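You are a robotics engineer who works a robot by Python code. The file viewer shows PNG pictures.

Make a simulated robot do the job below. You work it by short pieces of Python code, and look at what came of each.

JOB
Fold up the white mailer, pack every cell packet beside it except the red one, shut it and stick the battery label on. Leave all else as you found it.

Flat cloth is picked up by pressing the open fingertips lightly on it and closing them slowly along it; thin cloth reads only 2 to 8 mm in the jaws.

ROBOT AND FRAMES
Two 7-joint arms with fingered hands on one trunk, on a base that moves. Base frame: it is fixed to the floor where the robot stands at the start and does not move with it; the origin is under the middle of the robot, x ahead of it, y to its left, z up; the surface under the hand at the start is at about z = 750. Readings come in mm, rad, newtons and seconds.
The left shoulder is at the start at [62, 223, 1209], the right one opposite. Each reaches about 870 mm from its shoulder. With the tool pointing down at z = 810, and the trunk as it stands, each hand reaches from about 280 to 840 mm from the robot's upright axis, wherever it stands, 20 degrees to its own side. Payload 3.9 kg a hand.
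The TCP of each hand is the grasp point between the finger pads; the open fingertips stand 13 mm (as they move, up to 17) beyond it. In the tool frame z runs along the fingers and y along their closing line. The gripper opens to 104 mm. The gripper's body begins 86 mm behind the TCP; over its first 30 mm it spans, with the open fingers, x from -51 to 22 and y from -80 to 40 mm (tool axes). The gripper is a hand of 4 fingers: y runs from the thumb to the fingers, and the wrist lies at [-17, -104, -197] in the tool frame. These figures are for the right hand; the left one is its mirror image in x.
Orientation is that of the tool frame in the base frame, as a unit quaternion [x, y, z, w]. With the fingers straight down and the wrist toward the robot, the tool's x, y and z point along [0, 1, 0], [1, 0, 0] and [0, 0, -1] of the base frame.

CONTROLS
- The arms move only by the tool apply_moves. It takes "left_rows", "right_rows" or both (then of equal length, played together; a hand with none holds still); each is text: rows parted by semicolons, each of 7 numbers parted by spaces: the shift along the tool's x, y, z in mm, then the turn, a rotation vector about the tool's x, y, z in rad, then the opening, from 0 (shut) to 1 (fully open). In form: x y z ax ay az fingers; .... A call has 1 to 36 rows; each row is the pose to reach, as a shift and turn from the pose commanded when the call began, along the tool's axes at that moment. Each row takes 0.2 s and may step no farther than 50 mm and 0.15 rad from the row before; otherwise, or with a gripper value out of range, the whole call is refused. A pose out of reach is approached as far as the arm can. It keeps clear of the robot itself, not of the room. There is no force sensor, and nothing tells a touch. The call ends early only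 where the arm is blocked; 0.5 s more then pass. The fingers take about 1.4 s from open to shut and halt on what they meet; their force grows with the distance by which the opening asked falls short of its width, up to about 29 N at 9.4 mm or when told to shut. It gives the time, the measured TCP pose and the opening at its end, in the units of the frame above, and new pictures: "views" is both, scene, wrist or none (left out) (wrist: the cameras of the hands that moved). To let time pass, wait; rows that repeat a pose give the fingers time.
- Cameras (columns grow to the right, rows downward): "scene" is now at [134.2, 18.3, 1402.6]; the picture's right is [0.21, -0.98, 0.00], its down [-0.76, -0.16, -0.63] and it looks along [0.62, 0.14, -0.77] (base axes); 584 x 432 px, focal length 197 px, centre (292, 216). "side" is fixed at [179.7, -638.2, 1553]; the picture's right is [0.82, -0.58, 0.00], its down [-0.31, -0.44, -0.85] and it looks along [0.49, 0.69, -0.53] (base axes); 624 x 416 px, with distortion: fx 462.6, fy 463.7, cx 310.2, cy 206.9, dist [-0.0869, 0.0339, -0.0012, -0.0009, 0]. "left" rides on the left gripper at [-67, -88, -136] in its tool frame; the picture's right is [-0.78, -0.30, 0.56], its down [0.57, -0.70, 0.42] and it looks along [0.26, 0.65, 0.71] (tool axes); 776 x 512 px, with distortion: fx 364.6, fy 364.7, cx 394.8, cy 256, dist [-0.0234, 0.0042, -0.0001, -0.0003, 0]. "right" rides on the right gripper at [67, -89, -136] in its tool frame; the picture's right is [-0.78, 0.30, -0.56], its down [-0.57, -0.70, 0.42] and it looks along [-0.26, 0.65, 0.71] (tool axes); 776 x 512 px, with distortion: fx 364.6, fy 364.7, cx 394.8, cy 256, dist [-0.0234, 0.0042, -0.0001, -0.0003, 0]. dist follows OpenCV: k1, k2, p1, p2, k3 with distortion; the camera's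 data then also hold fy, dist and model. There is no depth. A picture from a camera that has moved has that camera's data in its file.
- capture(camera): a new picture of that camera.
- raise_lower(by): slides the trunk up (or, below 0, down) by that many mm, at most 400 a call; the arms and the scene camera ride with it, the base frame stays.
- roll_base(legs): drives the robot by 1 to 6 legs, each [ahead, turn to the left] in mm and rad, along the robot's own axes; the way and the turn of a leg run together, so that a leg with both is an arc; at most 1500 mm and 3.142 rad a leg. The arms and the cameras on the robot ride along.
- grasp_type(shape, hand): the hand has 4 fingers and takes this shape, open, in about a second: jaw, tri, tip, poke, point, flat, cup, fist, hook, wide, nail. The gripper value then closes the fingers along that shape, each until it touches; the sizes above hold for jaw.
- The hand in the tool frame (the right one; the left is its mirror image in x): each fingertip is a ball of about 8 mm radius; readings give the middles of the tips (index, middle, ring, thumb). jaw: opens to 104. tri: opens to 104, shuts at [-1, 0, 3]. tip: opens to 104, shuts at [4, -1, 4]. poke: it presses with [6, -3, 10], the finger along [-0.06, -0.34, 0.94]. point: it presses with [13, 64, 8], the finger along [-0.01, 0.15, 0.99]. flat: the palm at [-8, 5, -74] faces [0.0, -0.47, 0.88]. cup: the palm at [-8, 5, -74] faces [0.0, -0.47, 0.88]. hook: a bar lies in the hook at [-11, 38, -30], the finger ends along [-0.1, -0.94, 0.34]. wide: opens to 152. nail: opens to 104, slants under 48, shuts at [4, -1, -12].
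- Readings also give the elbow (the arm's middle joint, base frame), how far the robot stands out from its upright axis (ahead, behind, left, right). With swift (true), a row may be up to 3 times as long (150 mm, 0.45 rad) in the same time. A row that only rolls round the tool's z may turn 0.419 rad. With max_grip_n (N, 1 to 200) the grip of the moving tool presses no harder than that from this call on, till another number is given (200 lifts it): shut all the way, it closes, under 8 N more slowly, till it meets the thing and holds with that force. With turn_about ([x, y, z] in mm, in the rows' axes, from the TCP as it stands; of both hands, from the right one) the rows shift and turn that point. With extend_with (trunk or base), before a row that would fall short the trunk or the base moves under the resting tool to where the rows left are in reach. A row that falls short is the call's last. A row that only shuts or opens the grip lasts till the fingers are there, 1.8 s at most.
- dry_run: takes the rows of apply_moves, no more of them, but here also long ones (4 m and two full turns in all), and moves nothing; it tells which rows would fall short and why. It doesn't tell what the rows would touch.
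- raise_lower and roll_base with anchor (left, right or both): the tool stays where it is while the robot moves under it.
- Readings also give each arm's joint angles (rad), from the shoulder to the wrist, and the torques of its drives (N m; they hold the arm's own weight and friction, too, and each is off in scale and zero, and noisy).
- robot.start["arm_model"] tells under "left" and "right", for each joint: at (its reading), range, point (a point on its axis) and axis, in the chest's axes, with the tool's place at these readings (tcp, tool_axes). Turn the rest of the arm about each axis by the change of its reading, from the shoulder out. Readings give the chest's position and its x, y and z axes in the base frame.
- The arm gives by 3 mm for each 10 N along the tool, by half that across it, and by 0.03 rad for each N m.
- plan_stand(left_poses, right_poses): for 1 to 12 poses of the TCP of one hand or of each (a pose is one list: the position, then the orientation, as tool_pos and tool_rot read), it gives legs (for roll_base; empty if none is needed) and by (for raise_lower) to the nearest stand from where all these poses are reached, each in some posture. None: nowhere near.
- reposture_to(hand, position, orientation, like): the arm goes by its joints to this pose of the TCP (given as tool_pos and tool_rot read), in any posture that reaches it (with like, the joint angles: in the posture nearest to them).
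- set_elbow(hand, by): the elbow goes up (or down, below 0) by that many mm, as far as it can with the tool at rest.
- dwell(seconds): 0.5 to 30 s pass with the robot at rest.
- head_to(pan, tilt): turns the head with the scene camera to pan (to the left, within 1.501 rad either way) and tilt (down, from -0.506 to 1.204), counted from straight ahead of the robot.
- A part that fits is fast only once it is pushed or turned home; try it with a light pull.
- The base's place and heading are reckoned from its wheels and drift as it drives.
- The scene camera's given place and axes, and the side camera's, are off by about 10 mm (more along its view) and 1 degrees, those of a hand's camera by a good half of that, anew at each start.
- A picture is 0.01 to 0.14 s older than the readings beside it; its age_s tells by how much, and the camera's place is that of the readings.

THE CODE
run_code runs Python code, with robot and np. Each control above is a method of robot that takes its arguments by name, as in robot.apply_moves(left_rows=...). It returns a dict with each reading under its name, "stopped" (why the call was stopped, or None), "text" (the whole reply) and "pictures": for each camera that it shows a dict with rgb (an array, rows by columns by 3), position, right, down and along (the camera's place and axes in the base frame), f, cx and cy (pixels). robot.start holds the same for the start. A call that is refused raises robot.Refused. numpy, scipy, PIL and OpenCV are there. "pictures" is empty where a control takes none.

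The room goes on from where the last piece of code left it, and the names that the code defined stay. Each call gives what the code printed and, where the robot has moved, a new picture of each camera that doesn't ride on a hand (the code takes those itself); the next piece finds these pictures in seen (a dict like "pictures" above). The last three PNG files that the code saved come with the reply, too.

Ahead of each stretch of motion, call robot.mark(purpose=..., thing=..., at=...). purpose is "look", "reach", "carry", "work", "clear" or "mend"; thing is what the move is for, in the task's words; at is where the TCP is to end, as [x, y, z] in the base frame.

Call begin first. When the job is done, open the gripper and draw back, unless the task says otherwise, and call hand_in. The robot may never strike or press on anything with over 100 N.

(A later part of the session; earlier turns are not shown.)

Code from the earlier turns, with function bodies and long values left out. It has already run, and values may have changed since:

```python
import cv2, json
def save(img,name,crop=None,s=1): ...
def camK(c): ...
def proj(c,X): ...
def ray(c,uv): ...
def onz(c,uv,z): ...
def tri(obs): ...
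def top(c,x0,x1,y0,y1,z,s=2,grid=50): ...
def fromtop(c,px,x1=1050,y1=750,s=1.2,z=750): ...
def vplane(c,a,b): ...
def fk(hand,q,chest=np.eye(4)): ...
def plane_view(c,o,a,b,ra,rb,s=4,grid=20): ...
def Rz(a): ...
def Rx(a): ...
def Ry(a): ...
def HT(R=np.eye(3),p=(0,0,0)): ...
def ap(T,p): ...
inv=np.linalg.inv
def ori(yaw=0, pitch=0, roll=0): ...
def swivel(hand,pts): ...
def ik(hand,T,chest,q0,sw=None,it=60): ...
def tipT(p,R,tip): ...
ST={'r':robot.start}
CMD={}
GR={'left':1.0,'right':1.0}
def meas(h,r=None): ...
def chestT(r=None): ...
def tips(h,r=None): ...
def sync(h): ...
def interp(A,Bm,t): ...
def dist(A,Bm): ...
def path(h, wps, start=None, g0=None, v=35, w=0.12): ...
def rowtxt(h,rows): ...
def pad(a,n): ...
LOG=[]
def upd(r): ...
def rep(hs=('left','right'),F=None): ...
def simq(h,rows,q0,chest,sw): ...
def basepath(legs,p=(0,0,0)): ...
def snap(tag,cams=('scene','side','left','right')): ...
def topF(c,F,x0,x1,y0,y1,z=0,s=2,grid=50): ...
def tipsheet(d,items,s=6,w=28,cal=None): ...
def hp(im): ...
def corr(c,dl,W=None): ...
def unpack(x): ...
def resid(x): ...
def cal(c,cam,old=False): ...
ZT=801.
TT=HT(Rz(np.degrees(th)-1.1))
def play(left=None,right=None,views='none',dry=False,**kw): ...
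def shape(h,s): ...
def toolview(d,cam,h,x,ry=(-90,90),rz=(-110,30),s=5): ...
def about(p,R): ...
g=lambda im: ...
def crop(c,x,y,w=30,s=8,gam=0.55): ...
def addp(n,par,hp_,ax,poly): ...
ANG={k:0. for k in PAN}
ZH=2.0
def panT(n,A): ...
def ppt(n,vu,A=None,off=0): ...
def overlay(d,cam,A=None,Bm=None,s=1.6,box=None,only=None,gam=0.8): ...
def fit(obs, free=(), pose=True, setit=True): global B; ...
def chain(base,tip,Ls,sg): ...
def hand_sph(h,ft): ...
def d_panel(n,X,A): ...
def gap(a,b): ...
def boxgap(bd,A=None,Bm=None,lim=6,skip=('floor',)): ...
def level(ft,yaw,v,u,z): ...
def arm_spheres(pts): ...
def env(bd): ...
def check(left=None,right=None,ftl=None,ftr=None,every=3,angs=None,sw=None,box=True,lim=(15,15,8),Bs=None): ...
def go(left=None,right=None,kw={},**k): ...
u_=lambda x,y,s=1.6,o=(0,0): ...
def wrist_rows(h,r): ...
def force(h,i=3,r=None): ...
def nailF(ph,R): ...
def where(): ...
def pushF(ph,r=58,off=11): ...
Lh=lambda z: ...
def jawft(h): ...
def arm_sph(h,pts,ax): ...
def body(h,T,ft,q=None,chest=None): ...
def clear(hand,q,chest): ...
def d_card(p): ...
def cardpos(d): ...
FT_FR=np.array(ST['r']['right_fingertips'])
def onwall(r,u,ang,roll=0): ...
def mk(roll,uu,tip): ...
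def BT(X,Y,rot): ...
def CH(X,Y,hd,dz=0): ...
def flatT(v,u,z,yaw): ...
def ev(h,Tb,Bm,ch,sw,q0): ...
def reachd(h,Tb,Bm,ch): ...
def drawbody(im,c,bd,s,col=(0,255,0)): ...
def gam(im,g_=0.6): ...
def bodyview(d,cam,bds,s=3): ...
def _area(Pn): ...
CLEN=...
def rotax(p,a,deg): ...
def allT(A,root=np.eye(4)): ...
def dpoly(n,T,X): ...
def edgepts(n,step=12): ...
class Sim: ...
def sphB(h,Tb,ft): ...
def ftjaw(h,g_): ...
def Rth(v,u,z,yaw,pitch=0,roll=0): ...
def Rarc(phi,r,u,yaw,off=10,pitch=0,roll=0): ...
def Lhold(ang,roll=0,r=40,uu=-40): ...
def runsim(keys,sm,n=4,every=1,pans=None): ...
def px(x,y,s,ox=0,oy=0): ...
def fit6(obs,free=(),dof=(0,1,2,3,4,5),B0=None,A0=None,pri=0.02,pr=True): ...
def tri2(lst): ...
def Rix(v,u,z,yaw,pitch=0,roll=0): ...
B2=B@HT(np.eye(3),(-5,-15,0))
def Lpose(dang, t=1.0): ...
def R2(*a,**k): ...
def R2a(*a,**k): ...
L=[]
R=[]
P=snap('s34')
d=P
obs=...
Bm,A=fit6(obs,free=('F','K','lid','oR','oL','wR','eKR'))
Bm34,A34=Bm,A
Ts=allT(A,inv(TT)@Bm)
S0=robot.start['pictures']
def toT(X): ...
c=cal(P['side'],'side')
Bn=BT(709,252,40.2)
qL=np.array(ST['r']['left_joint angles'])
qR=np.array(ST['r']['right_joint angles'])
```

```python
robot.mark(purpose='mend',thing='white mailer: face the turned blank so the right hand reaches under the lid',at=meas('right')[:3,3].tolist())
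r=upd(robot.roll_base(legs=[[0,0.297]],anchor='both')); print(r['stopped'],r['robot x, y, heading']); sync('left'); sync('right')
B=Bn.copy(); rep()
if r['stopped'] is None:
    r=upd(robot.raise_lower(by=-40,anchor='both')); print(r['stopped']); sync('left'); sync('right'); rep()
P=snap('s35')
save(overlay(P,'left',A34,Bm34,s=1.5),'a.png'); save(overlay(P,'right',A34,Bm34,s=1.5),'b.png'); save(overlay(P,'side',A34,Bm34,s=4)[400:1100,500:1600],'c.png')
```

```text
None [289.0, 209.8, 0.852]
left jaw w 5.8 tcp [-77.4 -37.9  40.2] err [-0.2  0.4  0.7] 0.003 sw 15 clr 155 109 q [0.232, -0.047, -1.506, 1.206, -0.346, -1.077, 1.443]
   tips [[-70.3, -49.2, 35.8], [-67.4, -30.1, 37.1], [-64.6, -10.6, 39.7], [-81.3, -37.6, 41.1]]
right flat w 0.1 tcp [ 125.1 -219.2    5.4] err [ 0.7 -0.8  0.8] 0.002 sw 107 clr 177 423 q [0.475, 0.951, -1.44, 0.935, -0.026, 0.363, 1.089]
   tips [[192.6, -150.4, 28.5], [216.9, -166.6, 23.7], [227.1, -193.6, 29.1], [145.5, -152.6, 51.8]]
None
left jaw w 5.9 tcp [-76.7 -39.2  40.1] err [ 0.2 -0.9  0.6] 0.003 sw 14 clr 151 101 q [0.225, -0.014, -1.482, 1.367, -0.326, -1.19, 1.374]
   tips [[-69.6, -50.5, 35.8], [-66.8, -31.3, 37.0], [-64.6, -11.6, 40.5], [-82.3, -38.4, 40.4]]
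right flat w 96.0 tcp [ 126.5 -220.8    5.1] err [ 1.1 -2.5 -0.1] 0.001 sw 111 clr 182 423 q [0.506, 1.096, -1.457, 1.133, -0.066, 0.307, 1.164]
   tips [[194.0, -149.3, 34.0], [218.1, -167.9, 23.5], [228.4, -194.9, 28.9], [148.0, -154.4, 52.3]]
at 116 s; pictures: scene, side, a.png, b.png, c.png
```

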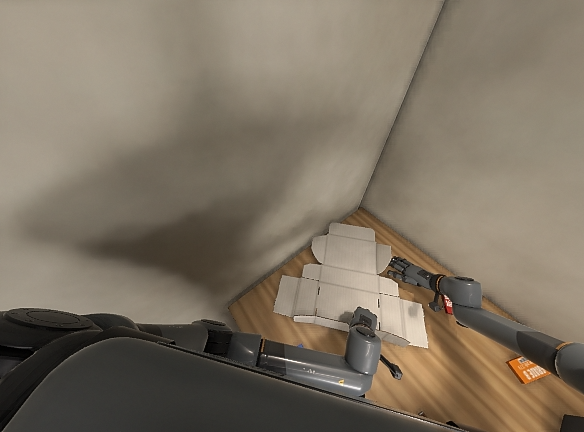

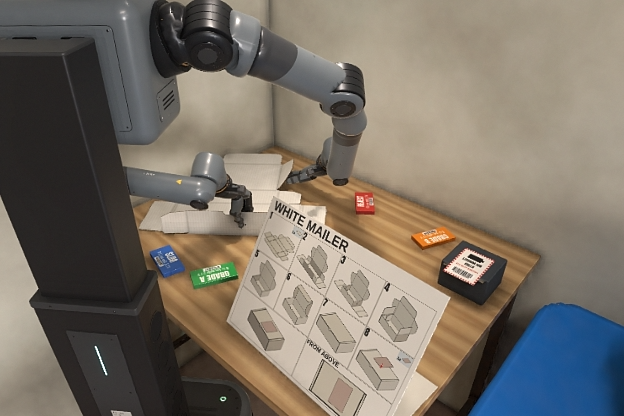

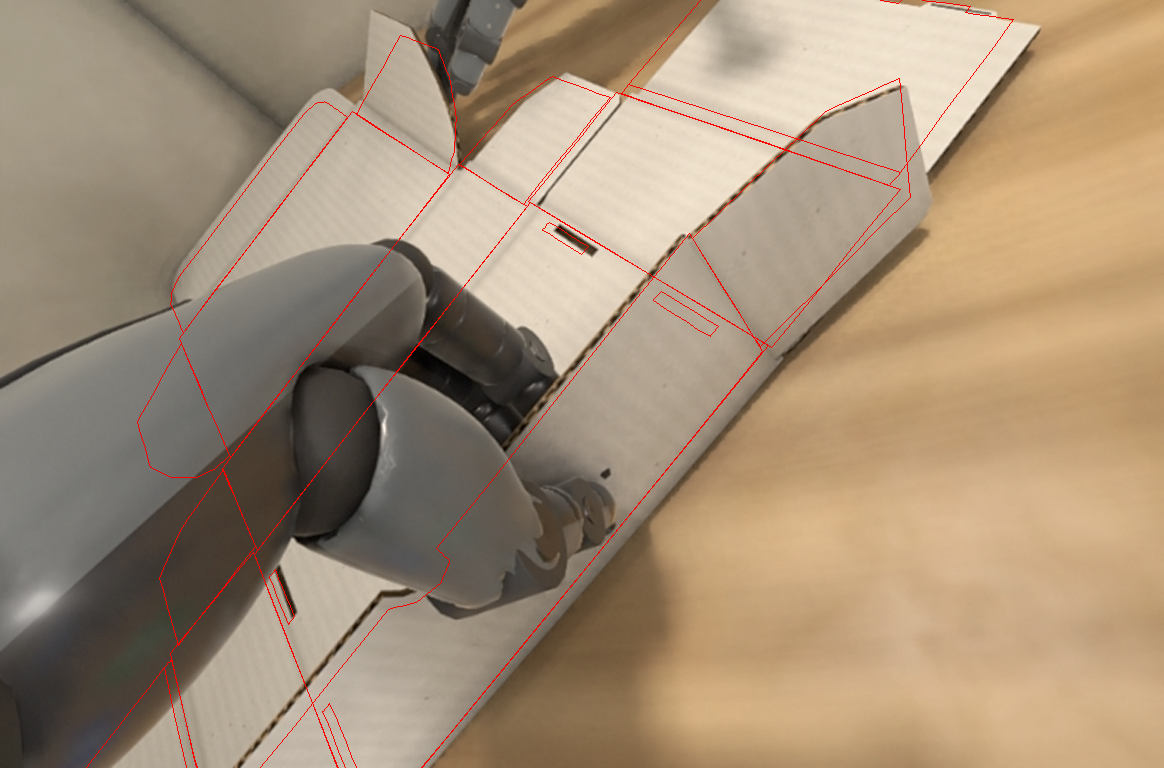

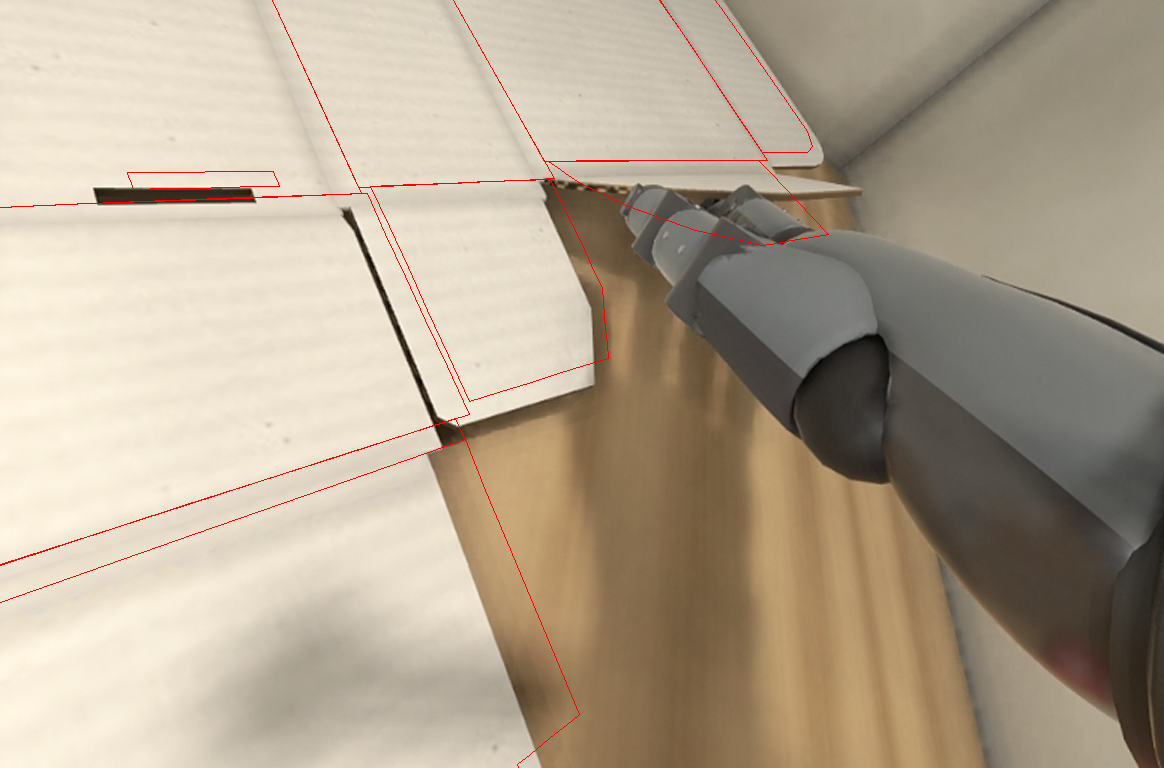

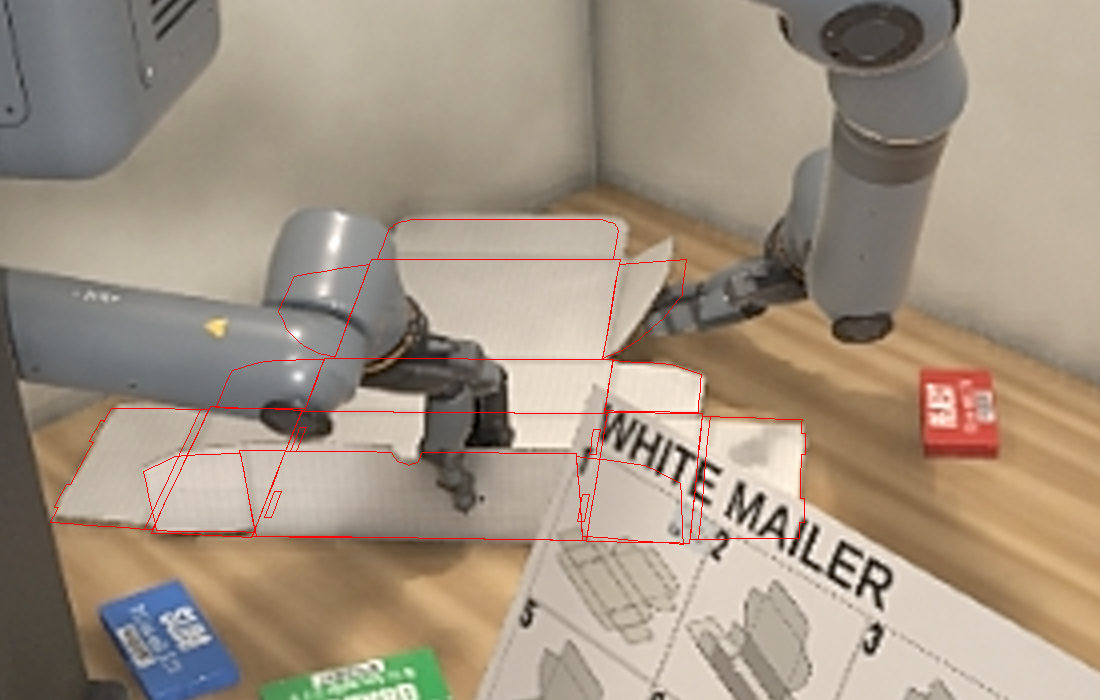

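```python
for r in LOG[-4:]: print(r['clock'],r['right_gripper_width'],r['right_fingertips'],r['right_joint torques'],r['left_fingertips'],r['left_joint torques'])
print(LOG[-2]['text'][:600]); print(GR)
d=P
save(cv2.resize(gam(d['left']['rgb'],.7)[0:130,210:390],None,fx=6,fy=6,interpolation=cv2.INTER_CUBIC),'a.png')
save(cv2.resize(gam(d['right']['rgb'],.7)[80:220,340:600],None,fx=4.5,fy=4.5,interpolation=cv2.INTER_CUBIC),'b.png')
save(cv2.resize(gam(d['scene']['rgb'],.7)[215:310,340:470],None,fx=8,fy=8,interpolation=cv2.INTER_CUBIC),'c.png')
```

```text
108.6 95.8 [[17.2, 95.0, -23.8], [-11.8, 105.1, -18.6], [-39.6, 97.3, -24.1], [41.8, 55.8, -46.4]] [16.18, 5.59, 3.92, -1.83, 0.58, 0.18, 0.08] [[-8.2, 8.6, 2.7], [11.2, 9.1, 2.1], [29.8, 9.7, -0.4], [-0.8, -4.8, -0.1]] [3.91, -4.74, 1.91, 6.39, -1.35, -0.21, 0.19]
111.1 95.8 [[15.4, 92.8, -19.7], [-11.8, 105.1, -18.6], [-39.6, 97.3, -24.1], [41.8, 55.8, -46.4]] [22.46, -1.45, 4.57, 0.84, 1.27, 1.0, 0.13] [[-8.0, 10.9, 3.8], [10.7, 5.8, 0.6], [30.4, 3.4, -1.1], [-3.2, -4.6, 0.2]] [4.98, -4.42, 1.35, 5.55, -1.11, -0.39, -0.2]
114.7 0.1 [[15.6, 95.1, -23.2], [-11.8, 105.1, -18.6], [-39.6, 97.3, -24.1], [41.8, 55.8, -46.4]] [13.63, 6.04, 4.35, -0.52, 0.27, 0.42, 0.01] [[-8.0, 10.9, 3.8], [10.9, 6.9, 2.0], [30.0, 2.7, -1.2], [-1.1, -3.8, -0.5]] [5.72, -8.88, 1.85, 6.99, -1.33, 0.46, -0.08]
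116.2 96.0 [[17.5, 96.7, -29.1], [-11.8, 105.1, -18.6], [-39.6, 97.3, -24.1], [40.8, 56.6, -47.2]] [13.1, 6.22, 5.7, -0.09, 0.55, 0.46, 0.01] [[-8.0, 10.9, 3.8], [10.9, 6.9, 2.0], [30.0, 1.9, -2.1], [-1.2, -5.5, 0.2]] [5.3, -9.62, 0.99, 6.63, -1.14, 0.56, -0.07]
clock: 114.7
left_tool_pos: [627.8, 301.0, 841.2]
left_tool_rot: [0.488, 0.871, -0.051, 0.0]
left_gripper_width: 5.8
left_shape: jaw
left_fingertips: [[-8.0, 10.9, 3.8], [10.9, 6.9, 2.0], [30.0, 2.7, -1.2], [-1.1, -3.8, -0.5]]
left_joint angles: [0.232, -0.047, -1.506, 1.206, -0.346, -1.077, 1.443]
left_joint torques: [5.72, -8.88, 1.85, 6.99, -1.33, 0.46, -0.08]
left_elbow: [244.6, 430.2, 1142.6]
right_tool_pos: [895.8, 346.2, 806.4]
right_tool_rot: [0.02, 1.0, -0.001, -0.002]
right_gripper_width: 0.1
right_shape: flat
right_fingertips: [[15.6, 95.1, -23.2], [-11.8, 105.1, -18.6], [-39.6, 97.
{'left': 0.0, 'right': 1.0}
at 116 s; pictures: a.png, b.png, c.png
```

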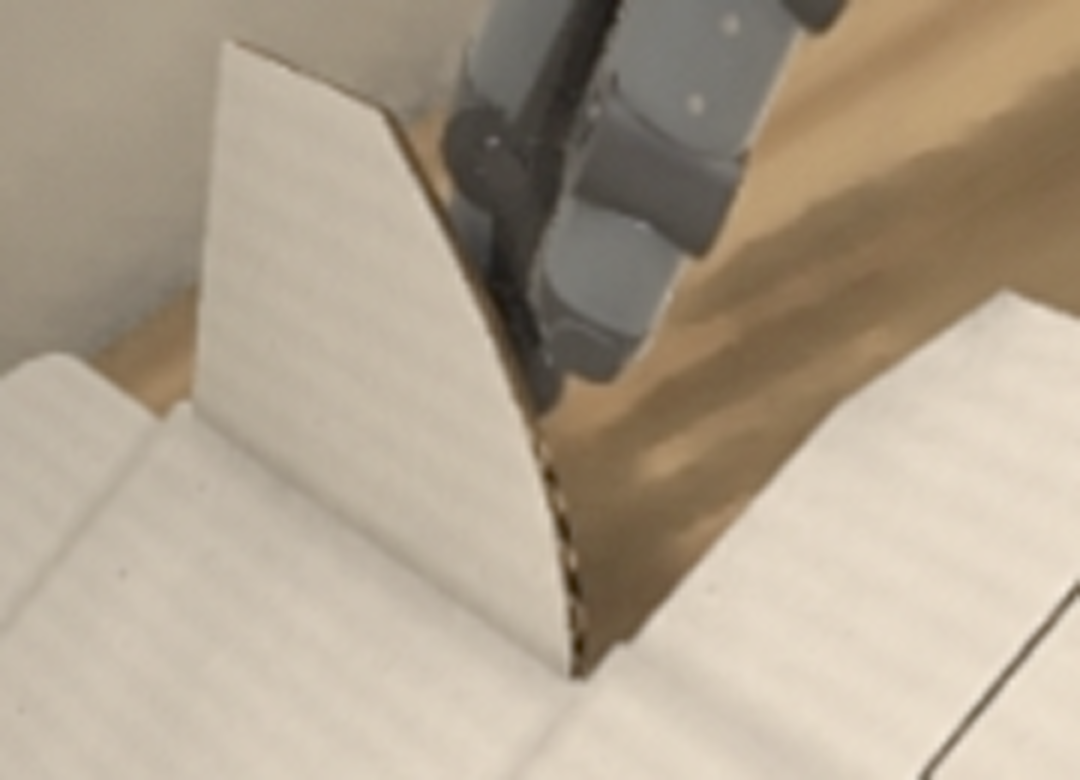

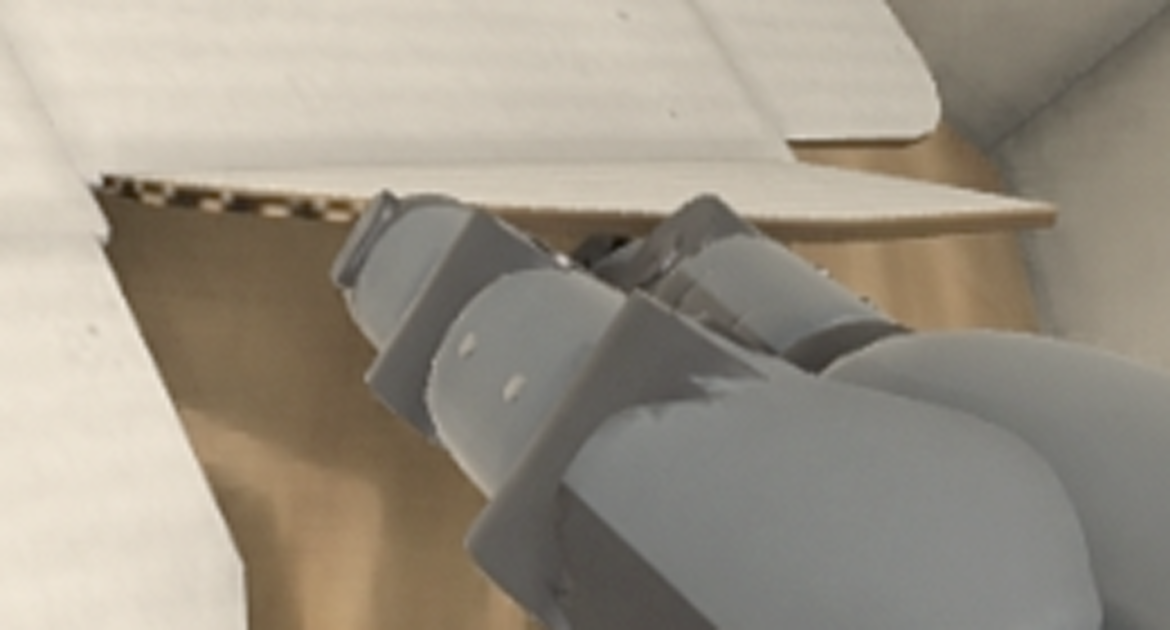

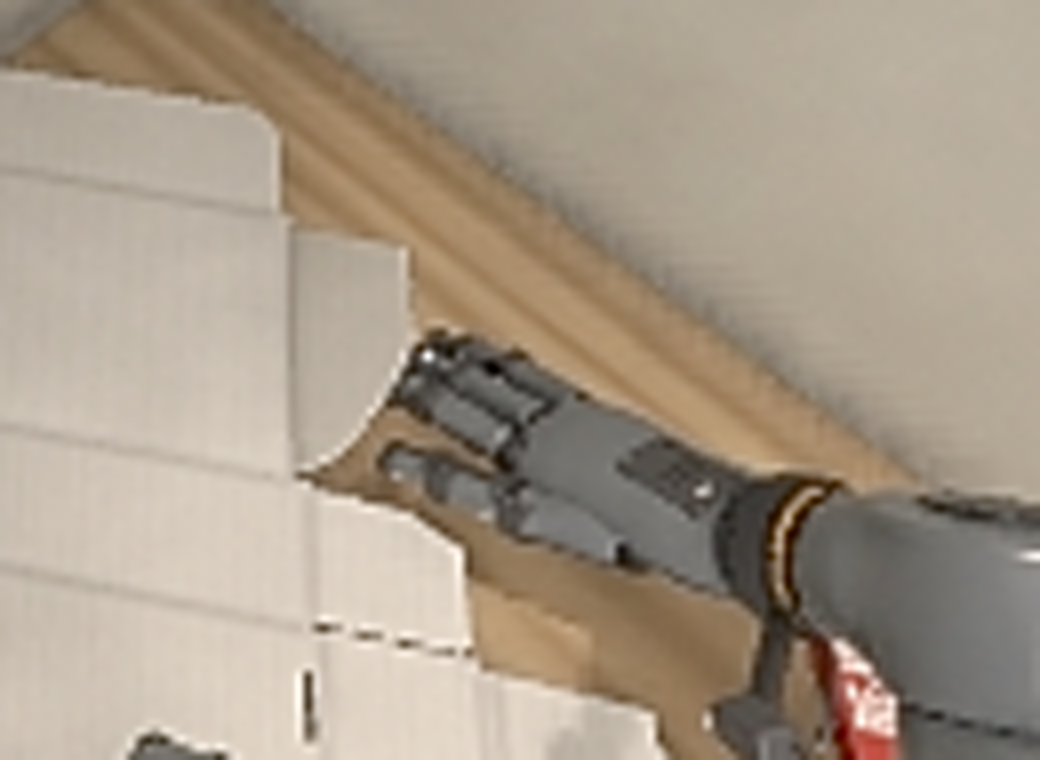

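```python
r=robot.capture(camera='right'); print([k for k in r.keys()]); print(r.get('right_fingertips'))
d=P
obs=[(d,'right','eKR',(129,-186.5),px(594,385,1.5)),(d,'right','K',(79,-115.5),px(346,209,1.5)),
(d,'right','lid',(148,-107.5),px(543,179,1.5)),(d,'right','lid',(286,-107.5),px(775,174,1.5)),(d,'right','floor',(55,-112),px(254,195,1.5)),(d,'right','floor',(24,-112),px(95,196,1.5)),(d,'right','wR',(267,-169),px(861,191,1.5)),
(d,'left','wR',(267,-169),px(372,11,1.5)),(d,'left','wR',(213,-169),px(412,28,1.5)),(d,'left','eKR',(129,-186.5),px(566,73,1.5)),(d,'left','iR',(-70,-265.5),px(1040,27,1.5)),
(d,'left','F',(-146.5,-115.5),px(684,235,1.5)),(d,'left','floor',(55,-112),px(558,229,1.5)),(d,'left','floor',(24,-112),px(595,251,1.5)),(d,'left','lid',(286,-107.5),px(363,102,1.5)),(d,'left','lid',(148,-107.5),px(459,167,1.5)),(d,'left','floor',(-75.5,-115.5),px(778,359,1.5))]
Bm,A=fit6(obs,free=('F','K','lid','oR','wR','eKR'),A0=A34)
Bm35,A35=Bm,A
print(inv(TT)@Bm)
Ts=allT(A,inv(B)@Bm)
for n,vu in [('wR',(267,-169)),('wR',(213,-169)),('lid',(213,-107.5)),('eKR',(129,-186.5)),('iR',(70,-265.5)),('floor',(-75.5,-118)),('floor',(-75.5,118)),('floor',(75.5,118)),('floor',(75.5,-118)),('wL',(267,169)),('iL',(70,265.5)),('tuck',(360,85)),('tuck',(360,-85))]:
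    print(n,vu,ap(Ts[n],np.array([[*vu,ZH]]))[0])
ftR=np.array(ST['r']['right_fingertips']); S=sphB('right',inv(B)@meas('right'),ftR); dd,Lc=dpoly('wR',Ts['wR'],S[:,:3])
for i in list(range(3,10))+list(range(15,20))+[39]: print(i,S[i].round(),Lc[i].round(1),(dd[i]-S[i,3]-1.25).round(1))
save(overlay(P,'scene',A,Bm,s=5)[900:1900,1200:2500],'a.png'); save(overlay(P,'side',A,Bm,s=4)[400:1100,500:1600],'c.png')
```

```text
['stopped', 'text', 'taken', 'pictures']
None
pose [-3.1 -2.2  4.2 -2.2 -1.7 -1.7] {'F': 97.5, 'K': 5.0, 'lid': 0.1, 'oR': -2.5, 'wR': 39.6, 'eKR': -1.9} res [-0.5 -2.   3.4 -2.  -1.9 -1.1 -5.9 -2.4 -0.5  0.9  2.6 -0.5  1.5 -0.2  1.3 -2.9  0.4 -2.3  1.7  0.4  3.2  0.7  0.2 -0.3  1.5 -0.7  2.   1.3  1.  -0.2  1.4  1.9 -1.3 -0.2]
[[  0.8  -0.6  -0.  708. ]
 [  0.6   0.8   0.  248.3]
 [  0.   -0.    1.  805.2]
 [  0.    0.    0.    1. ]]
wR (267, -169) [ 253.  -162.4   75.7]
wR (213, -169) [ 199.4 -161.    69.3]
lid (213, -107.5) [ 205.5 -115.3   28.6]
eKR (129, -186.5) [ 119.9 -192.1   19.3]
iR (70, -265.5) [  58.8 -269.5   12. ]
floor (-75.5, -118) [ -82.2 -117.8    8.4]
floor (-75.5, 118) [-75.  117.9  -0.5]
floor (75.5, 118) [ 75.8 113.5   3.9]
floor (75.5, -118) [  68.6 -122.2   12.8]
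wL (267, 169) [267.5 159.5  24.6]
iL (70, 265.5) [ 74.7 261.1   3.6]
tuck (360, 85) [357.2  73.2  38.8]
tuck (360, -85) [352.  -96.6  45.3]
3 [ 178. -164.   66.   10.] [ 191.3 -171.8   -0.9] 1.3
4 [ 182. -161.   61.   10.] [ 194.4 -164.9   -3.2] -4.0
5 [ 186. -157.   55.    9.] [ 197.6 -157.8   -5.5] -3.1
6 [ 190. -154.   49.    9.] [ 200.7 -150.9   -7.7] -0.5
7 [ 191. -152.   44.    9.] [ 201.5 -146.5  -10.4] 2.5
8 [ 193. -151.   39.    8.] [ 202.4 -141.9  -13.2] 5.6
9 [ 194. -149.   34.    8.] [ 203.2 -137.5  -15.9] 8.7
15 [ 202. -180.   41.    9.] [ 212.8 -163.8  -31.5] 22.9
16 [ 207. -176.   35.    9.] [ 217.3 -156.5  -33.7] 25.4
17 [ 211. -173.   31.    9.] [ 220.3 -151.7  -35.1] 27.1
18 [ 215. -170.   27.    8.] [ 223.3 -146.8  -36.5] 28.9
19 [ 218. -168.   23.    8.] [ 226.3 -142.   -37.9] 30.7
39 [ 148. -154.   52.    8.] [ 159.7 -157.9   -2.5] 9.0
at 116 s; pictures: a.png, c.png
```

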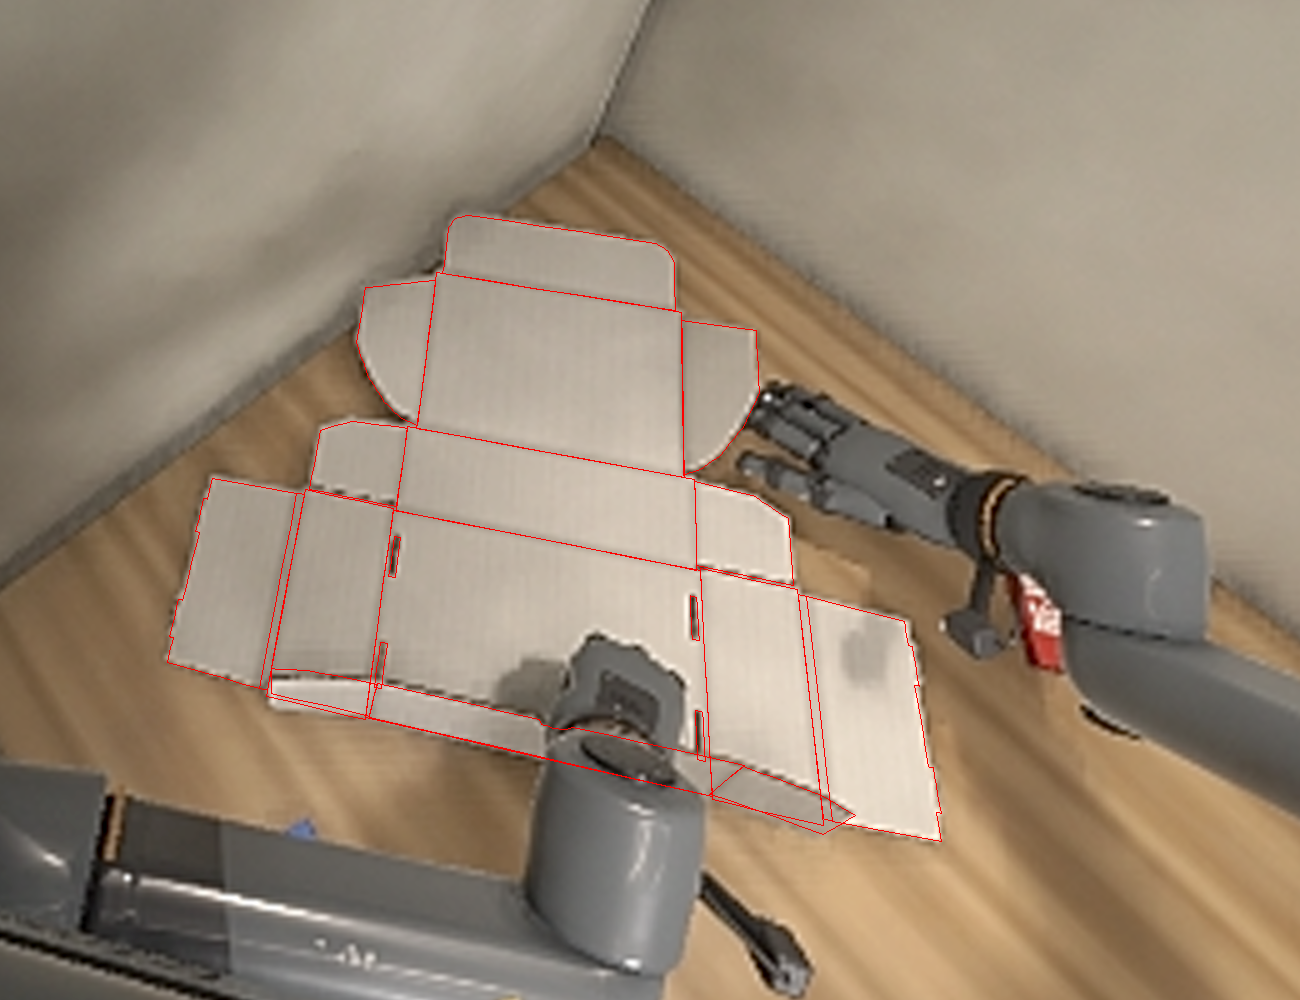

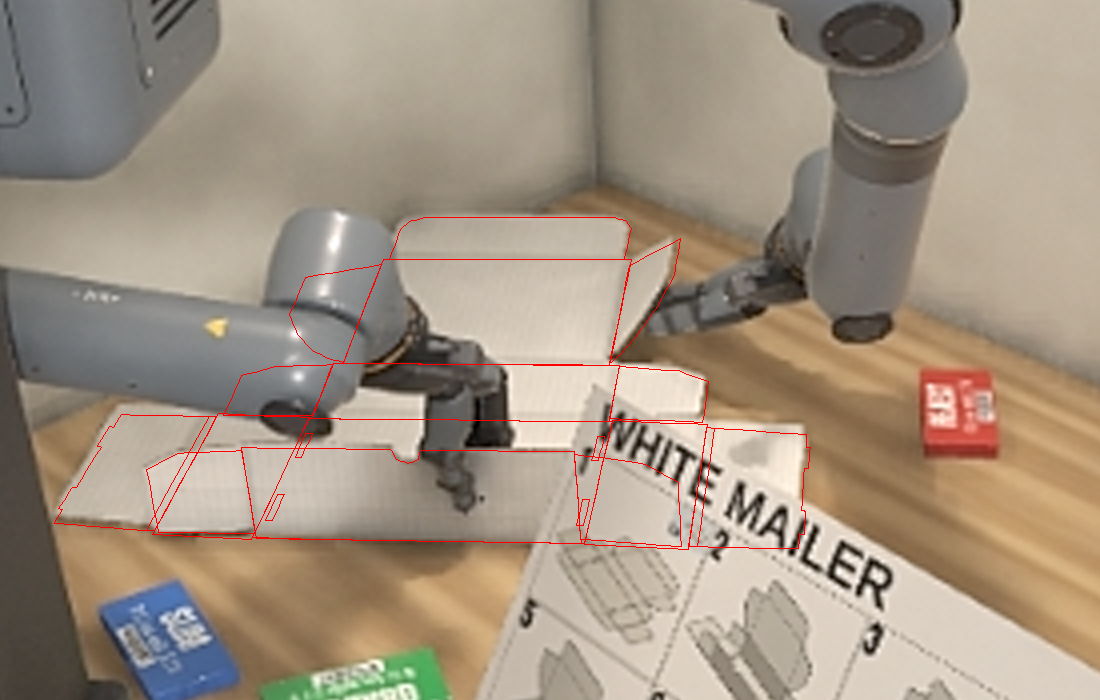

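```python
def flatB(Bm):
    T=inv(TT)@Bm; return BT(T[0,3],T[1,3],np.degrees(np.arctan2(T[1,0],T[0,0])))
B=flatB(Bm35); where()
def conang(sm,S,root=np.eye(4),pans=('wR','lid','K','eKR')):
    Ts=allT(sm.A,root); o=[]
    for n in pans:
        dd,Lc=dpoly(n,Ts[n],S[:,:3]); gp=dd-S[:,3]-1.25
        for i in np.where(gp<0.2)[0]: o.append(f"{n}{i}:{np.degrees(np.arccos(np.clip(-(Lc[i,2]-ZH)/dd[i],-1,1))):.0f}")
    return ' '.join(o)
gP=0.33; ftP=ftjaw('left',gP)
def Lpress(dz,yaw=-8,pitch=-6,v=-43,u=-30):
    R=ori(yaw,pitch,-3); T=tipT((v,u,10.7),R,ftP[1]); T[2,3]+=dz; return T
print(ap(Lpress(0),ftP))
T0=inv(B)@CMD['right']; print(ap(T0,FT_FR), np.degrees(np.arctan2(T0[1,1],T0[0,1])))
ks=[(T0,0),(Rix(205,-148,14,44,12,-3),3),(Rix(212,-110,12,48,17,-5),3),(Rix(215,-72,16,52,17,-5),3),(Rarc(35,112,-72,58,pitch=12,roll=-3),3),(Rarc(62,115,-72,67,pitch=4),3),(Rarc(85,105,-70,75),3),(Rarc(105,75,-70,80,roll=-4),3),(Rarc(125,60,-70,80,pitch=-4,roll=-8),2),(Rarc(143,58,-70,80,pitch=-8,roll=-12),2)]
sm=Sim({**A35,'F':80,'K':8,'lid':0,'oR':0,'oL':0,'eKR':0,'wR':48},{'F':72,'wR':8},['K','lid','tuck','wR','eKR','wL'])
SL=sphB('left',Lpress(0),ftP); qR=np.array(ST['r']['right_joint angles']); ch=chestT(); q=qR
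pn=['K','lid','tuck','wR','wL','eKR','eKL']
S=np.vstack([sphB('right',T0,FT_FR),SL]); sm.step(S,pans=pn); print(sm.txt())
for a,b in zip(ks[:-1],ks[1:]):
    for i in range(1,b[1]+1):
        for t in (.33,.66,1):
            T=interp(a[0],b[0],(i-1+t)/b[1]); S=np.vstack([sphB('right',T,FT_FR),SL]); sm.step(S,pans=pn)
        q,e=ik('right',B@T,ch,q); Ts=allT(sm.A); de,Le=dpoly('eKR',Ts['eKR'],S[30:58,:3]); j=np.argmin(de-S[30:58,3])
        print('th',S[39,:3].round(),'ix',S[9,:3].round(),f'e{e:.0f} k{q[3]:.2f} low{(S[:59,2]-S[:59,3]).min():.0f}','ear %.0f h%.0f'%((de-S[30:58,3])[j],Le[j,2]),sm.txt(),conang(sm,S[:59]))
```

```text
T pos [708.  248.3 801. ] rot 38.5
[[-46.  -49.4  12.1]
 [-43.  -30.   10.7]
 [-39.7  -9.4  13.6]
 [-94.5 -33.5  18.2]]
[[ 199.  -140.1   28.8]
 [ 224.9 -156.7   23.5]
 [ 235.9 -183.4   29. ]
 [ 153.1 -145.    51.6]] 38.07054138562083
K=4 lid=-2 tuck=-1 wR=53 eKR=-0 wL=-1 | wR<6@(195,-157,-10) 0.8N
th [ 154. -150.   44.] ix [ 201. -142.   25.] e0 k1.03 low13 ear 25 h36 K=3 lid=-2 tuck=-1 wR=48 eKR=-0 wL=-1 | wR<6@(196,-158,-10) 0.7N wR5:29 wR6:0
th [ 155. -154.   36.] ix [ 203. -145.   20.] e0 k0.89 low9 ear 18 h28 K=2 lid=-2 tuck=-1 wR=44 eKR=-0 wL=-1 | wR<6@(197,-159,-10) 0.6N wR6:0
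th [ 156. -160.   28.] ix [ 205. -148.   15.] e0 k0.70 low6 ear 13 h20 K=1 lid=-2 tuck=-0 wR=38 eKR=-0 wL=-1 | wR<6@(198,-160,-10) 0.5N wR6:0
th [ 159. -148.   25.] ix [ 207. -135.   14.] e0 k0.64 low6 ear 8 h14 K=3 lid=-3 tuck=-1 wR=45 eKR=-0 wL=-1 | wR<5@(196,-154,-10) 0.7N wR4:11 wR5:0 wR6:0
th [ 161. -137.   23.] ix [ 210. -123.   13.] e0 k0.58 low5 ear 2 h6 K=8 lid=-1 tuck=-1 wR=43 eKR=-0 wL=-1 | wR<3@(192,-149,-11) 0.7N wR3:0
th [ 164. -126.   20.] ix [ 212. -110.   12.] e0 k0.49 low1 ear 2 h-5 K=14 lid=3 tuck=-1 wR=31 eKR=-1 wL=-1 | wR<3@(196,-131,-11) 0.7N wR2:0 wR3:0
th [ 165. -114.   21.] ix [213. -97.  13.] e0 k0.51 low2 ear 1 h-7 K=17 lid=3 tuck=-1 wR=31 eKR=-1 wL=-1 | wR<3@(198,-117,-11) 0.8N; eKR<33@(151,-168,-9) 0.0N wR1:0 wR2:0 wR3:0 eKR33:51
th [ 166. -103.   23.] ix [214. -85.  15.] e0 k0.53 low4 ear 1 h-1 K=21 lid=3 tuck=-1 wR=39 eKR=1 wL=-1 | lid<3@(199,-109,-11) 0.2N; wR<44@(177,-154,-18) 0.8N; eKR<32@(154,-172,-3) 0.1N wR3:31 wR44:13 lid3:9 eKR32:77
th [168. -91.  24.] ix [215. -72.  16.] e0 k0.55 low5 ear 2 h-4 K=24 lid=4 tuck=-1 wR=44 eKR=-1 wL=-1 | lid<2@(193,-110,-11) 0.1N; wR<44@(180,-139,-18) 1.0N wR2:33 wR44:0 lid2:11
th [170. -85.  35.] ix [216. -64.  26.] e0 k0.65 low17 ear 10 h-5 K=32 lid=10 tuck=-1 wR=37 eKR=-1 wL=-1 | wR<44@(191,-129,-18) 1.0N wR43:0 wR44:0
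th [171. -78.  47.] ix [217. -57.  36.] e0 k0.73 low27 ear 19 h-14 K=35 lid=13 tuck=-1 wR=37 eKR=-1 wL=-0 | wR<43@(198,-139,-18) 0.9N wR42:0 wR43:0 wR44:0
th [173. -72.  58.] ix [217. -49.  45.] e0 k0.79 low36 ear 25 h-11 K=38 lid=17 tuck=-1 wR=36 eKR=-1 wL=-0 | wR<43@(210,-130,-18) 0.8N wR42:0 wR43:0 wR44:0
th [162. -72.  72.] ix [204. -47.  57.] e0 k0.90 low46 ear 26 h-2 K=43 lid=21 tuck=-1 wR=35 eKR=-1 wL=-0 | lid<44@(216,-120,-13) 0.0N; wR<43@(218,-129,-18) 0.7N wR41:0 wR42:0 wR43:0 wR44:0
th [150. -72.  85.] ix [191. -45.  68.] e0 k0.99 low56 ear 30 h5 K=47 lid=24 tuck=-0 wR=32 eKR=-1 wL=-0 | lid<44@(223,-118,-15) 0.0N; wR<43@(228,-127,-18) 0.7N wR41:0 wR42:0 wR43:0 wR44:0 lid44:37
th [138. -72.  99.] ix [177. -44.  79.] e0 k1.07 low67 ear 35 h6 K=54 lid=21 tuck=-0 wR=27 eKR=-1 wL=-0 | lid<35@(188,-106,-12) 0.4N; wR<41@(247,-163,-18) 0.3N wR35:34 wR41:0 lid35:0
th [124. -71. 101.] ix [161. -42.  80.] e0 k1.12 low68 ear 32 h2 K=62 lid=19 tuck=-0 wR=19 eKR=-1 wL=-0 | lid<39@(185,-71,-10) 0.7N; wR<41@(247,-160,-18) 0.1N wR35:30 wR41:0 lid35:0 lid38:0 lid39:0
th [109. -71. 103.] ix [145. -40.  82.] e0 k1.17 low69 ear 29 h-0 K=71 lid=18 tuck=-0 wR=15 eKR=-0 wL=-0 | lid<39@(181,-71,-9) 0.8N lid38:0 lid39:0
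th [ 95. -70. 106.] ix [129. -39.  83.] e0 k1.22 low70 ear 29 h-1 K=78 lid=20 tuck=0 wR=16 eKR=-0 wL=0 | lid<39@(180,-70,-9) 0.8N lid39:0
th [ 85. -70.  96.] ix [118. -38.  74.] e0 k1.23 low62 ear 20 h-7 K=86 lid=16 tuck=0 wR=16 eKR=-0 wL=0 | lid<39@(168,-70,-9) 0.9N lid39:0
th [ 75. -70.  87.] ix [108. -37.  65.] e0 k1.23 low53 ear 13 h-12 K=95 lid=13 tuck=0 wR=16 eKR=0 wL=0 | lid<39@(158,-70,-9) 1.1N lid39:0
th [ 66. -70.  77.] ix [ 98. -36.  56.] e0 k1.24 low45 ear 10 h-19 K=104 lid=8 tuck=0 wR=16 eKR=0 wL=0 | K<39@(151,-70,-9) 0.0N; lid<39@(149,-70,-9) 1.2N lid39:0 K39:28
th [ 57. -70.  67.] ix [ 91. -37.  46.] e0 k1.29 low35 ear 10 h-20 K=113 lid=8 tuck=1 wR=16 eKR=1 wL=0 | K<39@(142,-70,-9) 1.3N; lid<39@(141,-70,-9) 0.0N K39:0
th [ 49. -70.  57.] ix [ 83. -38.  35.] e0 k1.33 low25 ear 11 h-21 K=124 lid=7 tuck=-0 wR=16 eKR=1 wL=0 | K<39@(136,-70,-9) 1.6N; tuck<117@(389,2,+32) 0.0N K39:0
th [ 42. -70.  51.] ix [ 77. -39.  29.] e0 k1.38 low20 ear 12 h-16 K=133 lid=-5 tuck=-0 wR=16 eKR=1 wL=0 | K<39@(134,-70,-9) 2.3N; lid<113@(218,-4,+18) 0.3N; tuck<117@(387,2,+34) 0.0N K39:0
th [ 35. -70.  45.] ix [ 71. -40.  23.] e0 k1.43 low14 ear 12 h-17 K=142 lid=-22 tuck=1 wR=16 eKR=1 wL=0 | K<39@(134,-70,-9) 3.3N; lid<113@(218,-4,+18) 0.7N K38:0 K39:0
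at 116 s; pictures: none, as the robot has not moved
```

```python
ks=[(T0,0),(Rix(216,-150,15,42,11,-3),3),(Rix(222,-112,12,45,15,-5),3),(Rix(224,-74,16,49,15,-5),3),(Rarc(35,118,-72,56,pitch=11,roll=-3),3),(Rarc(62,115,-72,67,pitch=4),3),(Rarc(85,105,-70,75),3)]
for kw,wset in [(1,8),(0.75,8),(1.4,8)]:
    CLEN['wR']=138*kw
    sm=Sim({**A35,'F':80,'K':8,'lid':0,'oR':0,'oL':0,'eKR':0,'wR':48},{'F':72,'wR':wset},['K','lid','tuck','wR','eKR','wL']); q=qR
    S=np.vstack([sphB('right',T0,FT_FR),SL]); sm.step(S,pans=pn); print(kw,sm.txt())
    for a,b in zip(ks[:4],ks[1:5]):
        for i in range(1,b[1]+1):
            for t in (.33,.66,1):
                T=interp(a[0],b[0],(i-1+t)/b[1]); S=np.vstack([sphB('right',T,FT_FR),SL]); sm.step(S,pans=pn)
            q,e=ik('right',B@T,ch,q); Ts=allT(sm.A); de,Le=dpoly('eKR',Ts['eKR'],S[30:58,:3]); j=np.argmin(de-S[30:58,3]); dw,Lw=dpoly('wR',Ts['wR'],S[[39],:3])
            print(' th',S[39,:3].round(),'ix',S[9,:3].round(),f'e{e:.0f} k{q[3]:.2f} low{(S[:59,2]-S[:59,3]).min():.0f}','ear %.0f'%((de-S[30:58,3])[j]),'thw %.0f h%.0f'%(dw[0]-9.7,Lw[0,2]-2),sm.txt().split('|')[0],conang(sm,S[:59]))
CLEN['wR']=138
```

```text
1 K=4 lid=-2 tuck=-1 wR=53 eKR=-0 wL=-1 | wR<6@(195,-157,-10) 0.8N
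 th [ 158. -150.   45.] ix [ 205. -143.   25.] e0 k1.04 low13 ear 27 thw 15 h-6 K=3 lid=-2 tuck=-1 wR=49 eKR=-0 wL=-1  wR5:28 wR6:0
 th [ 163. -155.   38.] ix [ 211. -146.   21.] e0 k0.90 low10 ear 23 thw 14 h-9 K=1 lid=-2 tuck=-1 wR=45 eKR=-0 wL=-1  wR5:28 wR6:0
 th [ 167. -160.   30.] ix [ 216. -150.   17.] e0 k0.72 low7 ear 22 thw 13 h-12 K=0 lid=-0 tuck=0 wR=39 eKR=-0 wL=-0  wR5:23
 th [ 169. -148.   27.] ix [ 218. -137.   15.] e0 k0.70 low6 ear 16 thw 5 h-13 K=2 lid=-2 tuck=-1 wR=45 eKR=-0 wL=-1  wR4:0
 th [ 171. -136.   24.] ix [ 220. -125.   14.] e0 k0.67 low5 ear 10 thw 3 h-13 K=9 lid=2 tuck=-1 wR=39 eKR=-0 wL=-1  wR3:0
 th [ 173. -125.   21.] ix [ 222. -112.   12.] e0 k0.63 low4 ear 7 thw 3 h-12 K=12 lid=3 tuck=-1 wR=33 eKR=-1 wL=-1  wR1:11 wR2:0 wR3:0
 th [ 174. -113.   23.] ix [223. -99.  13.] e0 k0.65 low5 ear 5 thw 1 h-10 K=16 lid=4 tuck=-1 wR=35 eKR=-1 wL=-1  wR1:0 wR2:0 wR3:0 wR44:47
 th [ 175. -102.   24.] ix [223. -87.  15.] e0 k0.66 low6 ear 6 thw 5 h-6 K=19 lid=4 tuck=-1 wR=44 eKR=-1 wL=-1  wR3:34 wR44:0 lid3:10
 th [176. -90.  25.] ix [224. -74.  16.] e0 k0.68 low8 ear 7 thw 19 h-4 K=24 lid=6 tuck=-1 wR=45 eKR=-1 wL=-1  wR44:0
 th [177. -84.  37.] ix [224. -66.  27.] e0 k0.75 low18 ear 15 thw 26 h-6 K=31 lid=11 tuck=-1 wR=40 eKR=-1 wL=-1  wR43:0 wR44:0
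 th [177. -78.  49.] ix [223. -58.  37.] e0 k0.81 low28 ear 22 thw 31 h-3 K=34 lid=15 tuck=-1 wR=39 eKR=-1 wL=-0  wR42:0 wR43:0 wR44:0
 th [178. -72.  61.] ix [223. -51.  48.] e0 k0.85 low38 ear 29 thw 36 h-0 K=37 lid=18 tuck=-1 wR=38 eKR=-1 wL=-0  wR41:0 wR42:0 wR43:0 wR44:0
0.75 K=0 lid=-0 tuck=0 wR=57 eKR=-0 wL=-0 | wR<6@(194,-162,-10) 0.6N
 th [ 158. -150.   45.] ix [ 205. -143.   25.] e0 k1.04 low13 ear 29 thw 17 h-7 K=1 lid=-1 tuck=0 wR=51 eKR=-0 wL=-0  wR6:0
 th [ 163. -155.   38.] ix [ 211. -146.   21.] e0 k0.90 low10 ear 24 thw 15 h-9 K=0 lid=-0 tuck=0 wR=46 eKR=-0 wL=-0  wR6:0
 th [ 167. -160.   30.] ix [ 216. -150.   17.] e0 k0.72 low7 ear 22 thw 13 h-12 K=-0 lid=0 tuck=0 wR=40 eKR=-0 wL=0  wR5:23
 th [ 169. -148.   27.] ix [ 218. -137.   15.] e0 k0.70 low6 ear 18 thw 6 h-13 K=0 lid=-0 tuck=0 wR=48 eKR=-0 wL=-0  wR4:4 wR5:0 wR6:0
 th [ 171. -136.   24.] ix [ 220. -125.   14.] e0 k0.67 low5 ear 11 thw 2 h-12 K=5 lid=0 tuck=-1 wR=49 eKR=-0 wL=-1  wR3:0 wR4:0 wR5:0 wR6:0
 th [ 173. -125.   21.] ix [ 222. -112.   12.] e0 k0.63 low4 ear 6 thw 2 h-12 K=11 lid=3 tuck=-1 wR=37 eKR=-1 wL=-1  wR3:0
 th [ 174. -113.   23.] ix [223. -99.  13.] e0 k0.65 low5 ear 4 thw 0 h-10 K=15 lid=5 tuck=-1 wR=35 eKR=-1 wL=-1  wR1:0 wR2:0 wR3:0 wR44:47
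 th [ 175. -102.   24.] ix [223. -87.  15.] e0 k0.66 low6 ear 6 thw 5 h-6 K=19 lid=5 tuck=-1 wR=44 eKR=-1 wL=-1  wR3:34 wR44:0 lid3:10
 th [176. -90.  25.] ix [224. -74.  16.] e0 k0.68 low8 ear 6 thw 17 h-0 K=22 lid=6 tuck=-1 wR=49 eKR=-1 wL=-1  wR2:40 wR44:0 lid2:9
 th [177. -84.  37.] ix [224. -66.  27.] e0 k0.75 low18 ear 15 thw 25 h-3 K=30 lid=11 tuck=-1 wR=43 eKR=-1 wL=-1  wR44:0
 th [177. -78.  49.] ix [223. -58.  37.] e0 k0.81 low28 ear 22 thw 31 h-2 K=34 lid=15 tuck=-1 wR=40 eKR=-1 wL=-0  wR42:0 wR43:0 wR44:0
 th [178. -72.  61.] ix [223. -51.  48.] e0 k0.85 low38 ear 29 thw 36 h-0 K=37 lid=18 tuck=-1 wR=39 eKR=-1 wL=-0  wR42:0 wR43:0 wR44:0
1.4 K=5 lid=1 tuck=-1 wR=50 eKR=-0 wL=-2 | wR<5@(194,-161,-10) 2.7N
 th [ 158. -150.   45.] ix [ 205. -143.   25.] e0 k1.04 low13 ear 23 thw 10 h-5 K=7 lid=-1 tuck=-1 wR=43 eKR=-0 wL=-1  wR4:37 wR5:0
 th [ 163. -155.   38.] ix [ 211. -146.   21.] e0 k0.90 low10 ear 20 thw 9 h-8 K=5 lid=-1 tuck=-1 wR=38 eKR=-0 wL=-1  wR4:38 wR5:0
 th [ 167. -160.   30.] ix [ 216. -150.   17.] e0 k0.72 low7 ear 19 thw 10 h-11 K=4 lid=-0 tuck=-1 wR=33 eKR=-0 wL=-1  wR4:40 wR5:0
 th [ 169. -148.   27.] ix [ 218. -137.   15.] e0 k0.70 low6 ear 15 thw 5 h-13 K=4 lid=-2 tuck=-1 wR=42 eKR=-0 wL=-1  wR3:22 wR4:0
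 th [ 171. -136.   24.] ix [ 220. -125.   14.] e0 k0.67 low5 ear 10 thw 3 h-13 K=11 lid=2 tuck=-1 wR=33 eKR=-1 wL=-1  wR2:0 wR3:0
 th [ 173. -125.   21.] ix [ 222. -112.   12.] e0 k0.63 low4 ear 7 thw 3 h-13 K=13 lid=2 tuck=-1 wR=32 eKR=-1 wL=-1  wR1:11 wR2:0 wR3:0
 th [ 174. -113.   23.] ix [223. -99.  13.] e0 k0.65 low5 ear 5 thw 1 h-11 K=16 lid=3 tuck=-1 wR=35 eKR=-1 wL=-1  wR1:0 wR2:0 wR3:0 wR44:47
 th [ 175. -102.   24.] ix [223. -87.  15.] e0 k0.66 low6 ear 5 thw 6 h-7 K=20 lid=3 tuck=-1 wR=44 eKR=-1 wL=-1  wR3:33 wR44:0 lid3:10
 th [176. -90.  25.] ix [224. -74.  16.] e0 k0.68 low8 ear 7 thw 22 h-10 K=26 lid=6 tuck=-1 wR=38 eKR=-1 wL=-1  wR43:4 wR44:0
 th [177. -84.  37.] ix [224. -66.  27.] e0 k0.75 low18 ear 15 thw 27 h-7 K=31 lid=10 tuck=-1 wR=39 eKR=-1 wL=-1  wR43:0 wR44:0
 th [177. -78.  49.] ix [223. -58.  37.] e0 k0.81 low28 ear 22 thw 31 h-4 K=35 lid=14 tuck=-1 wR=39 eKR=-1 wL=-0  wR42:0 wR43:0 wR44:0
 th [178. -72.  61.] ix [223. -51.  48.] e0 k0.85 low38 ear 29 thw 36 h-1 K=38 lid=18 tuck=-1 wR=38 eKR=-1 wL=-0  wR41:0 wR42:0 wR43:0
at 116 s; pictures: none, as the robot has not moved
```

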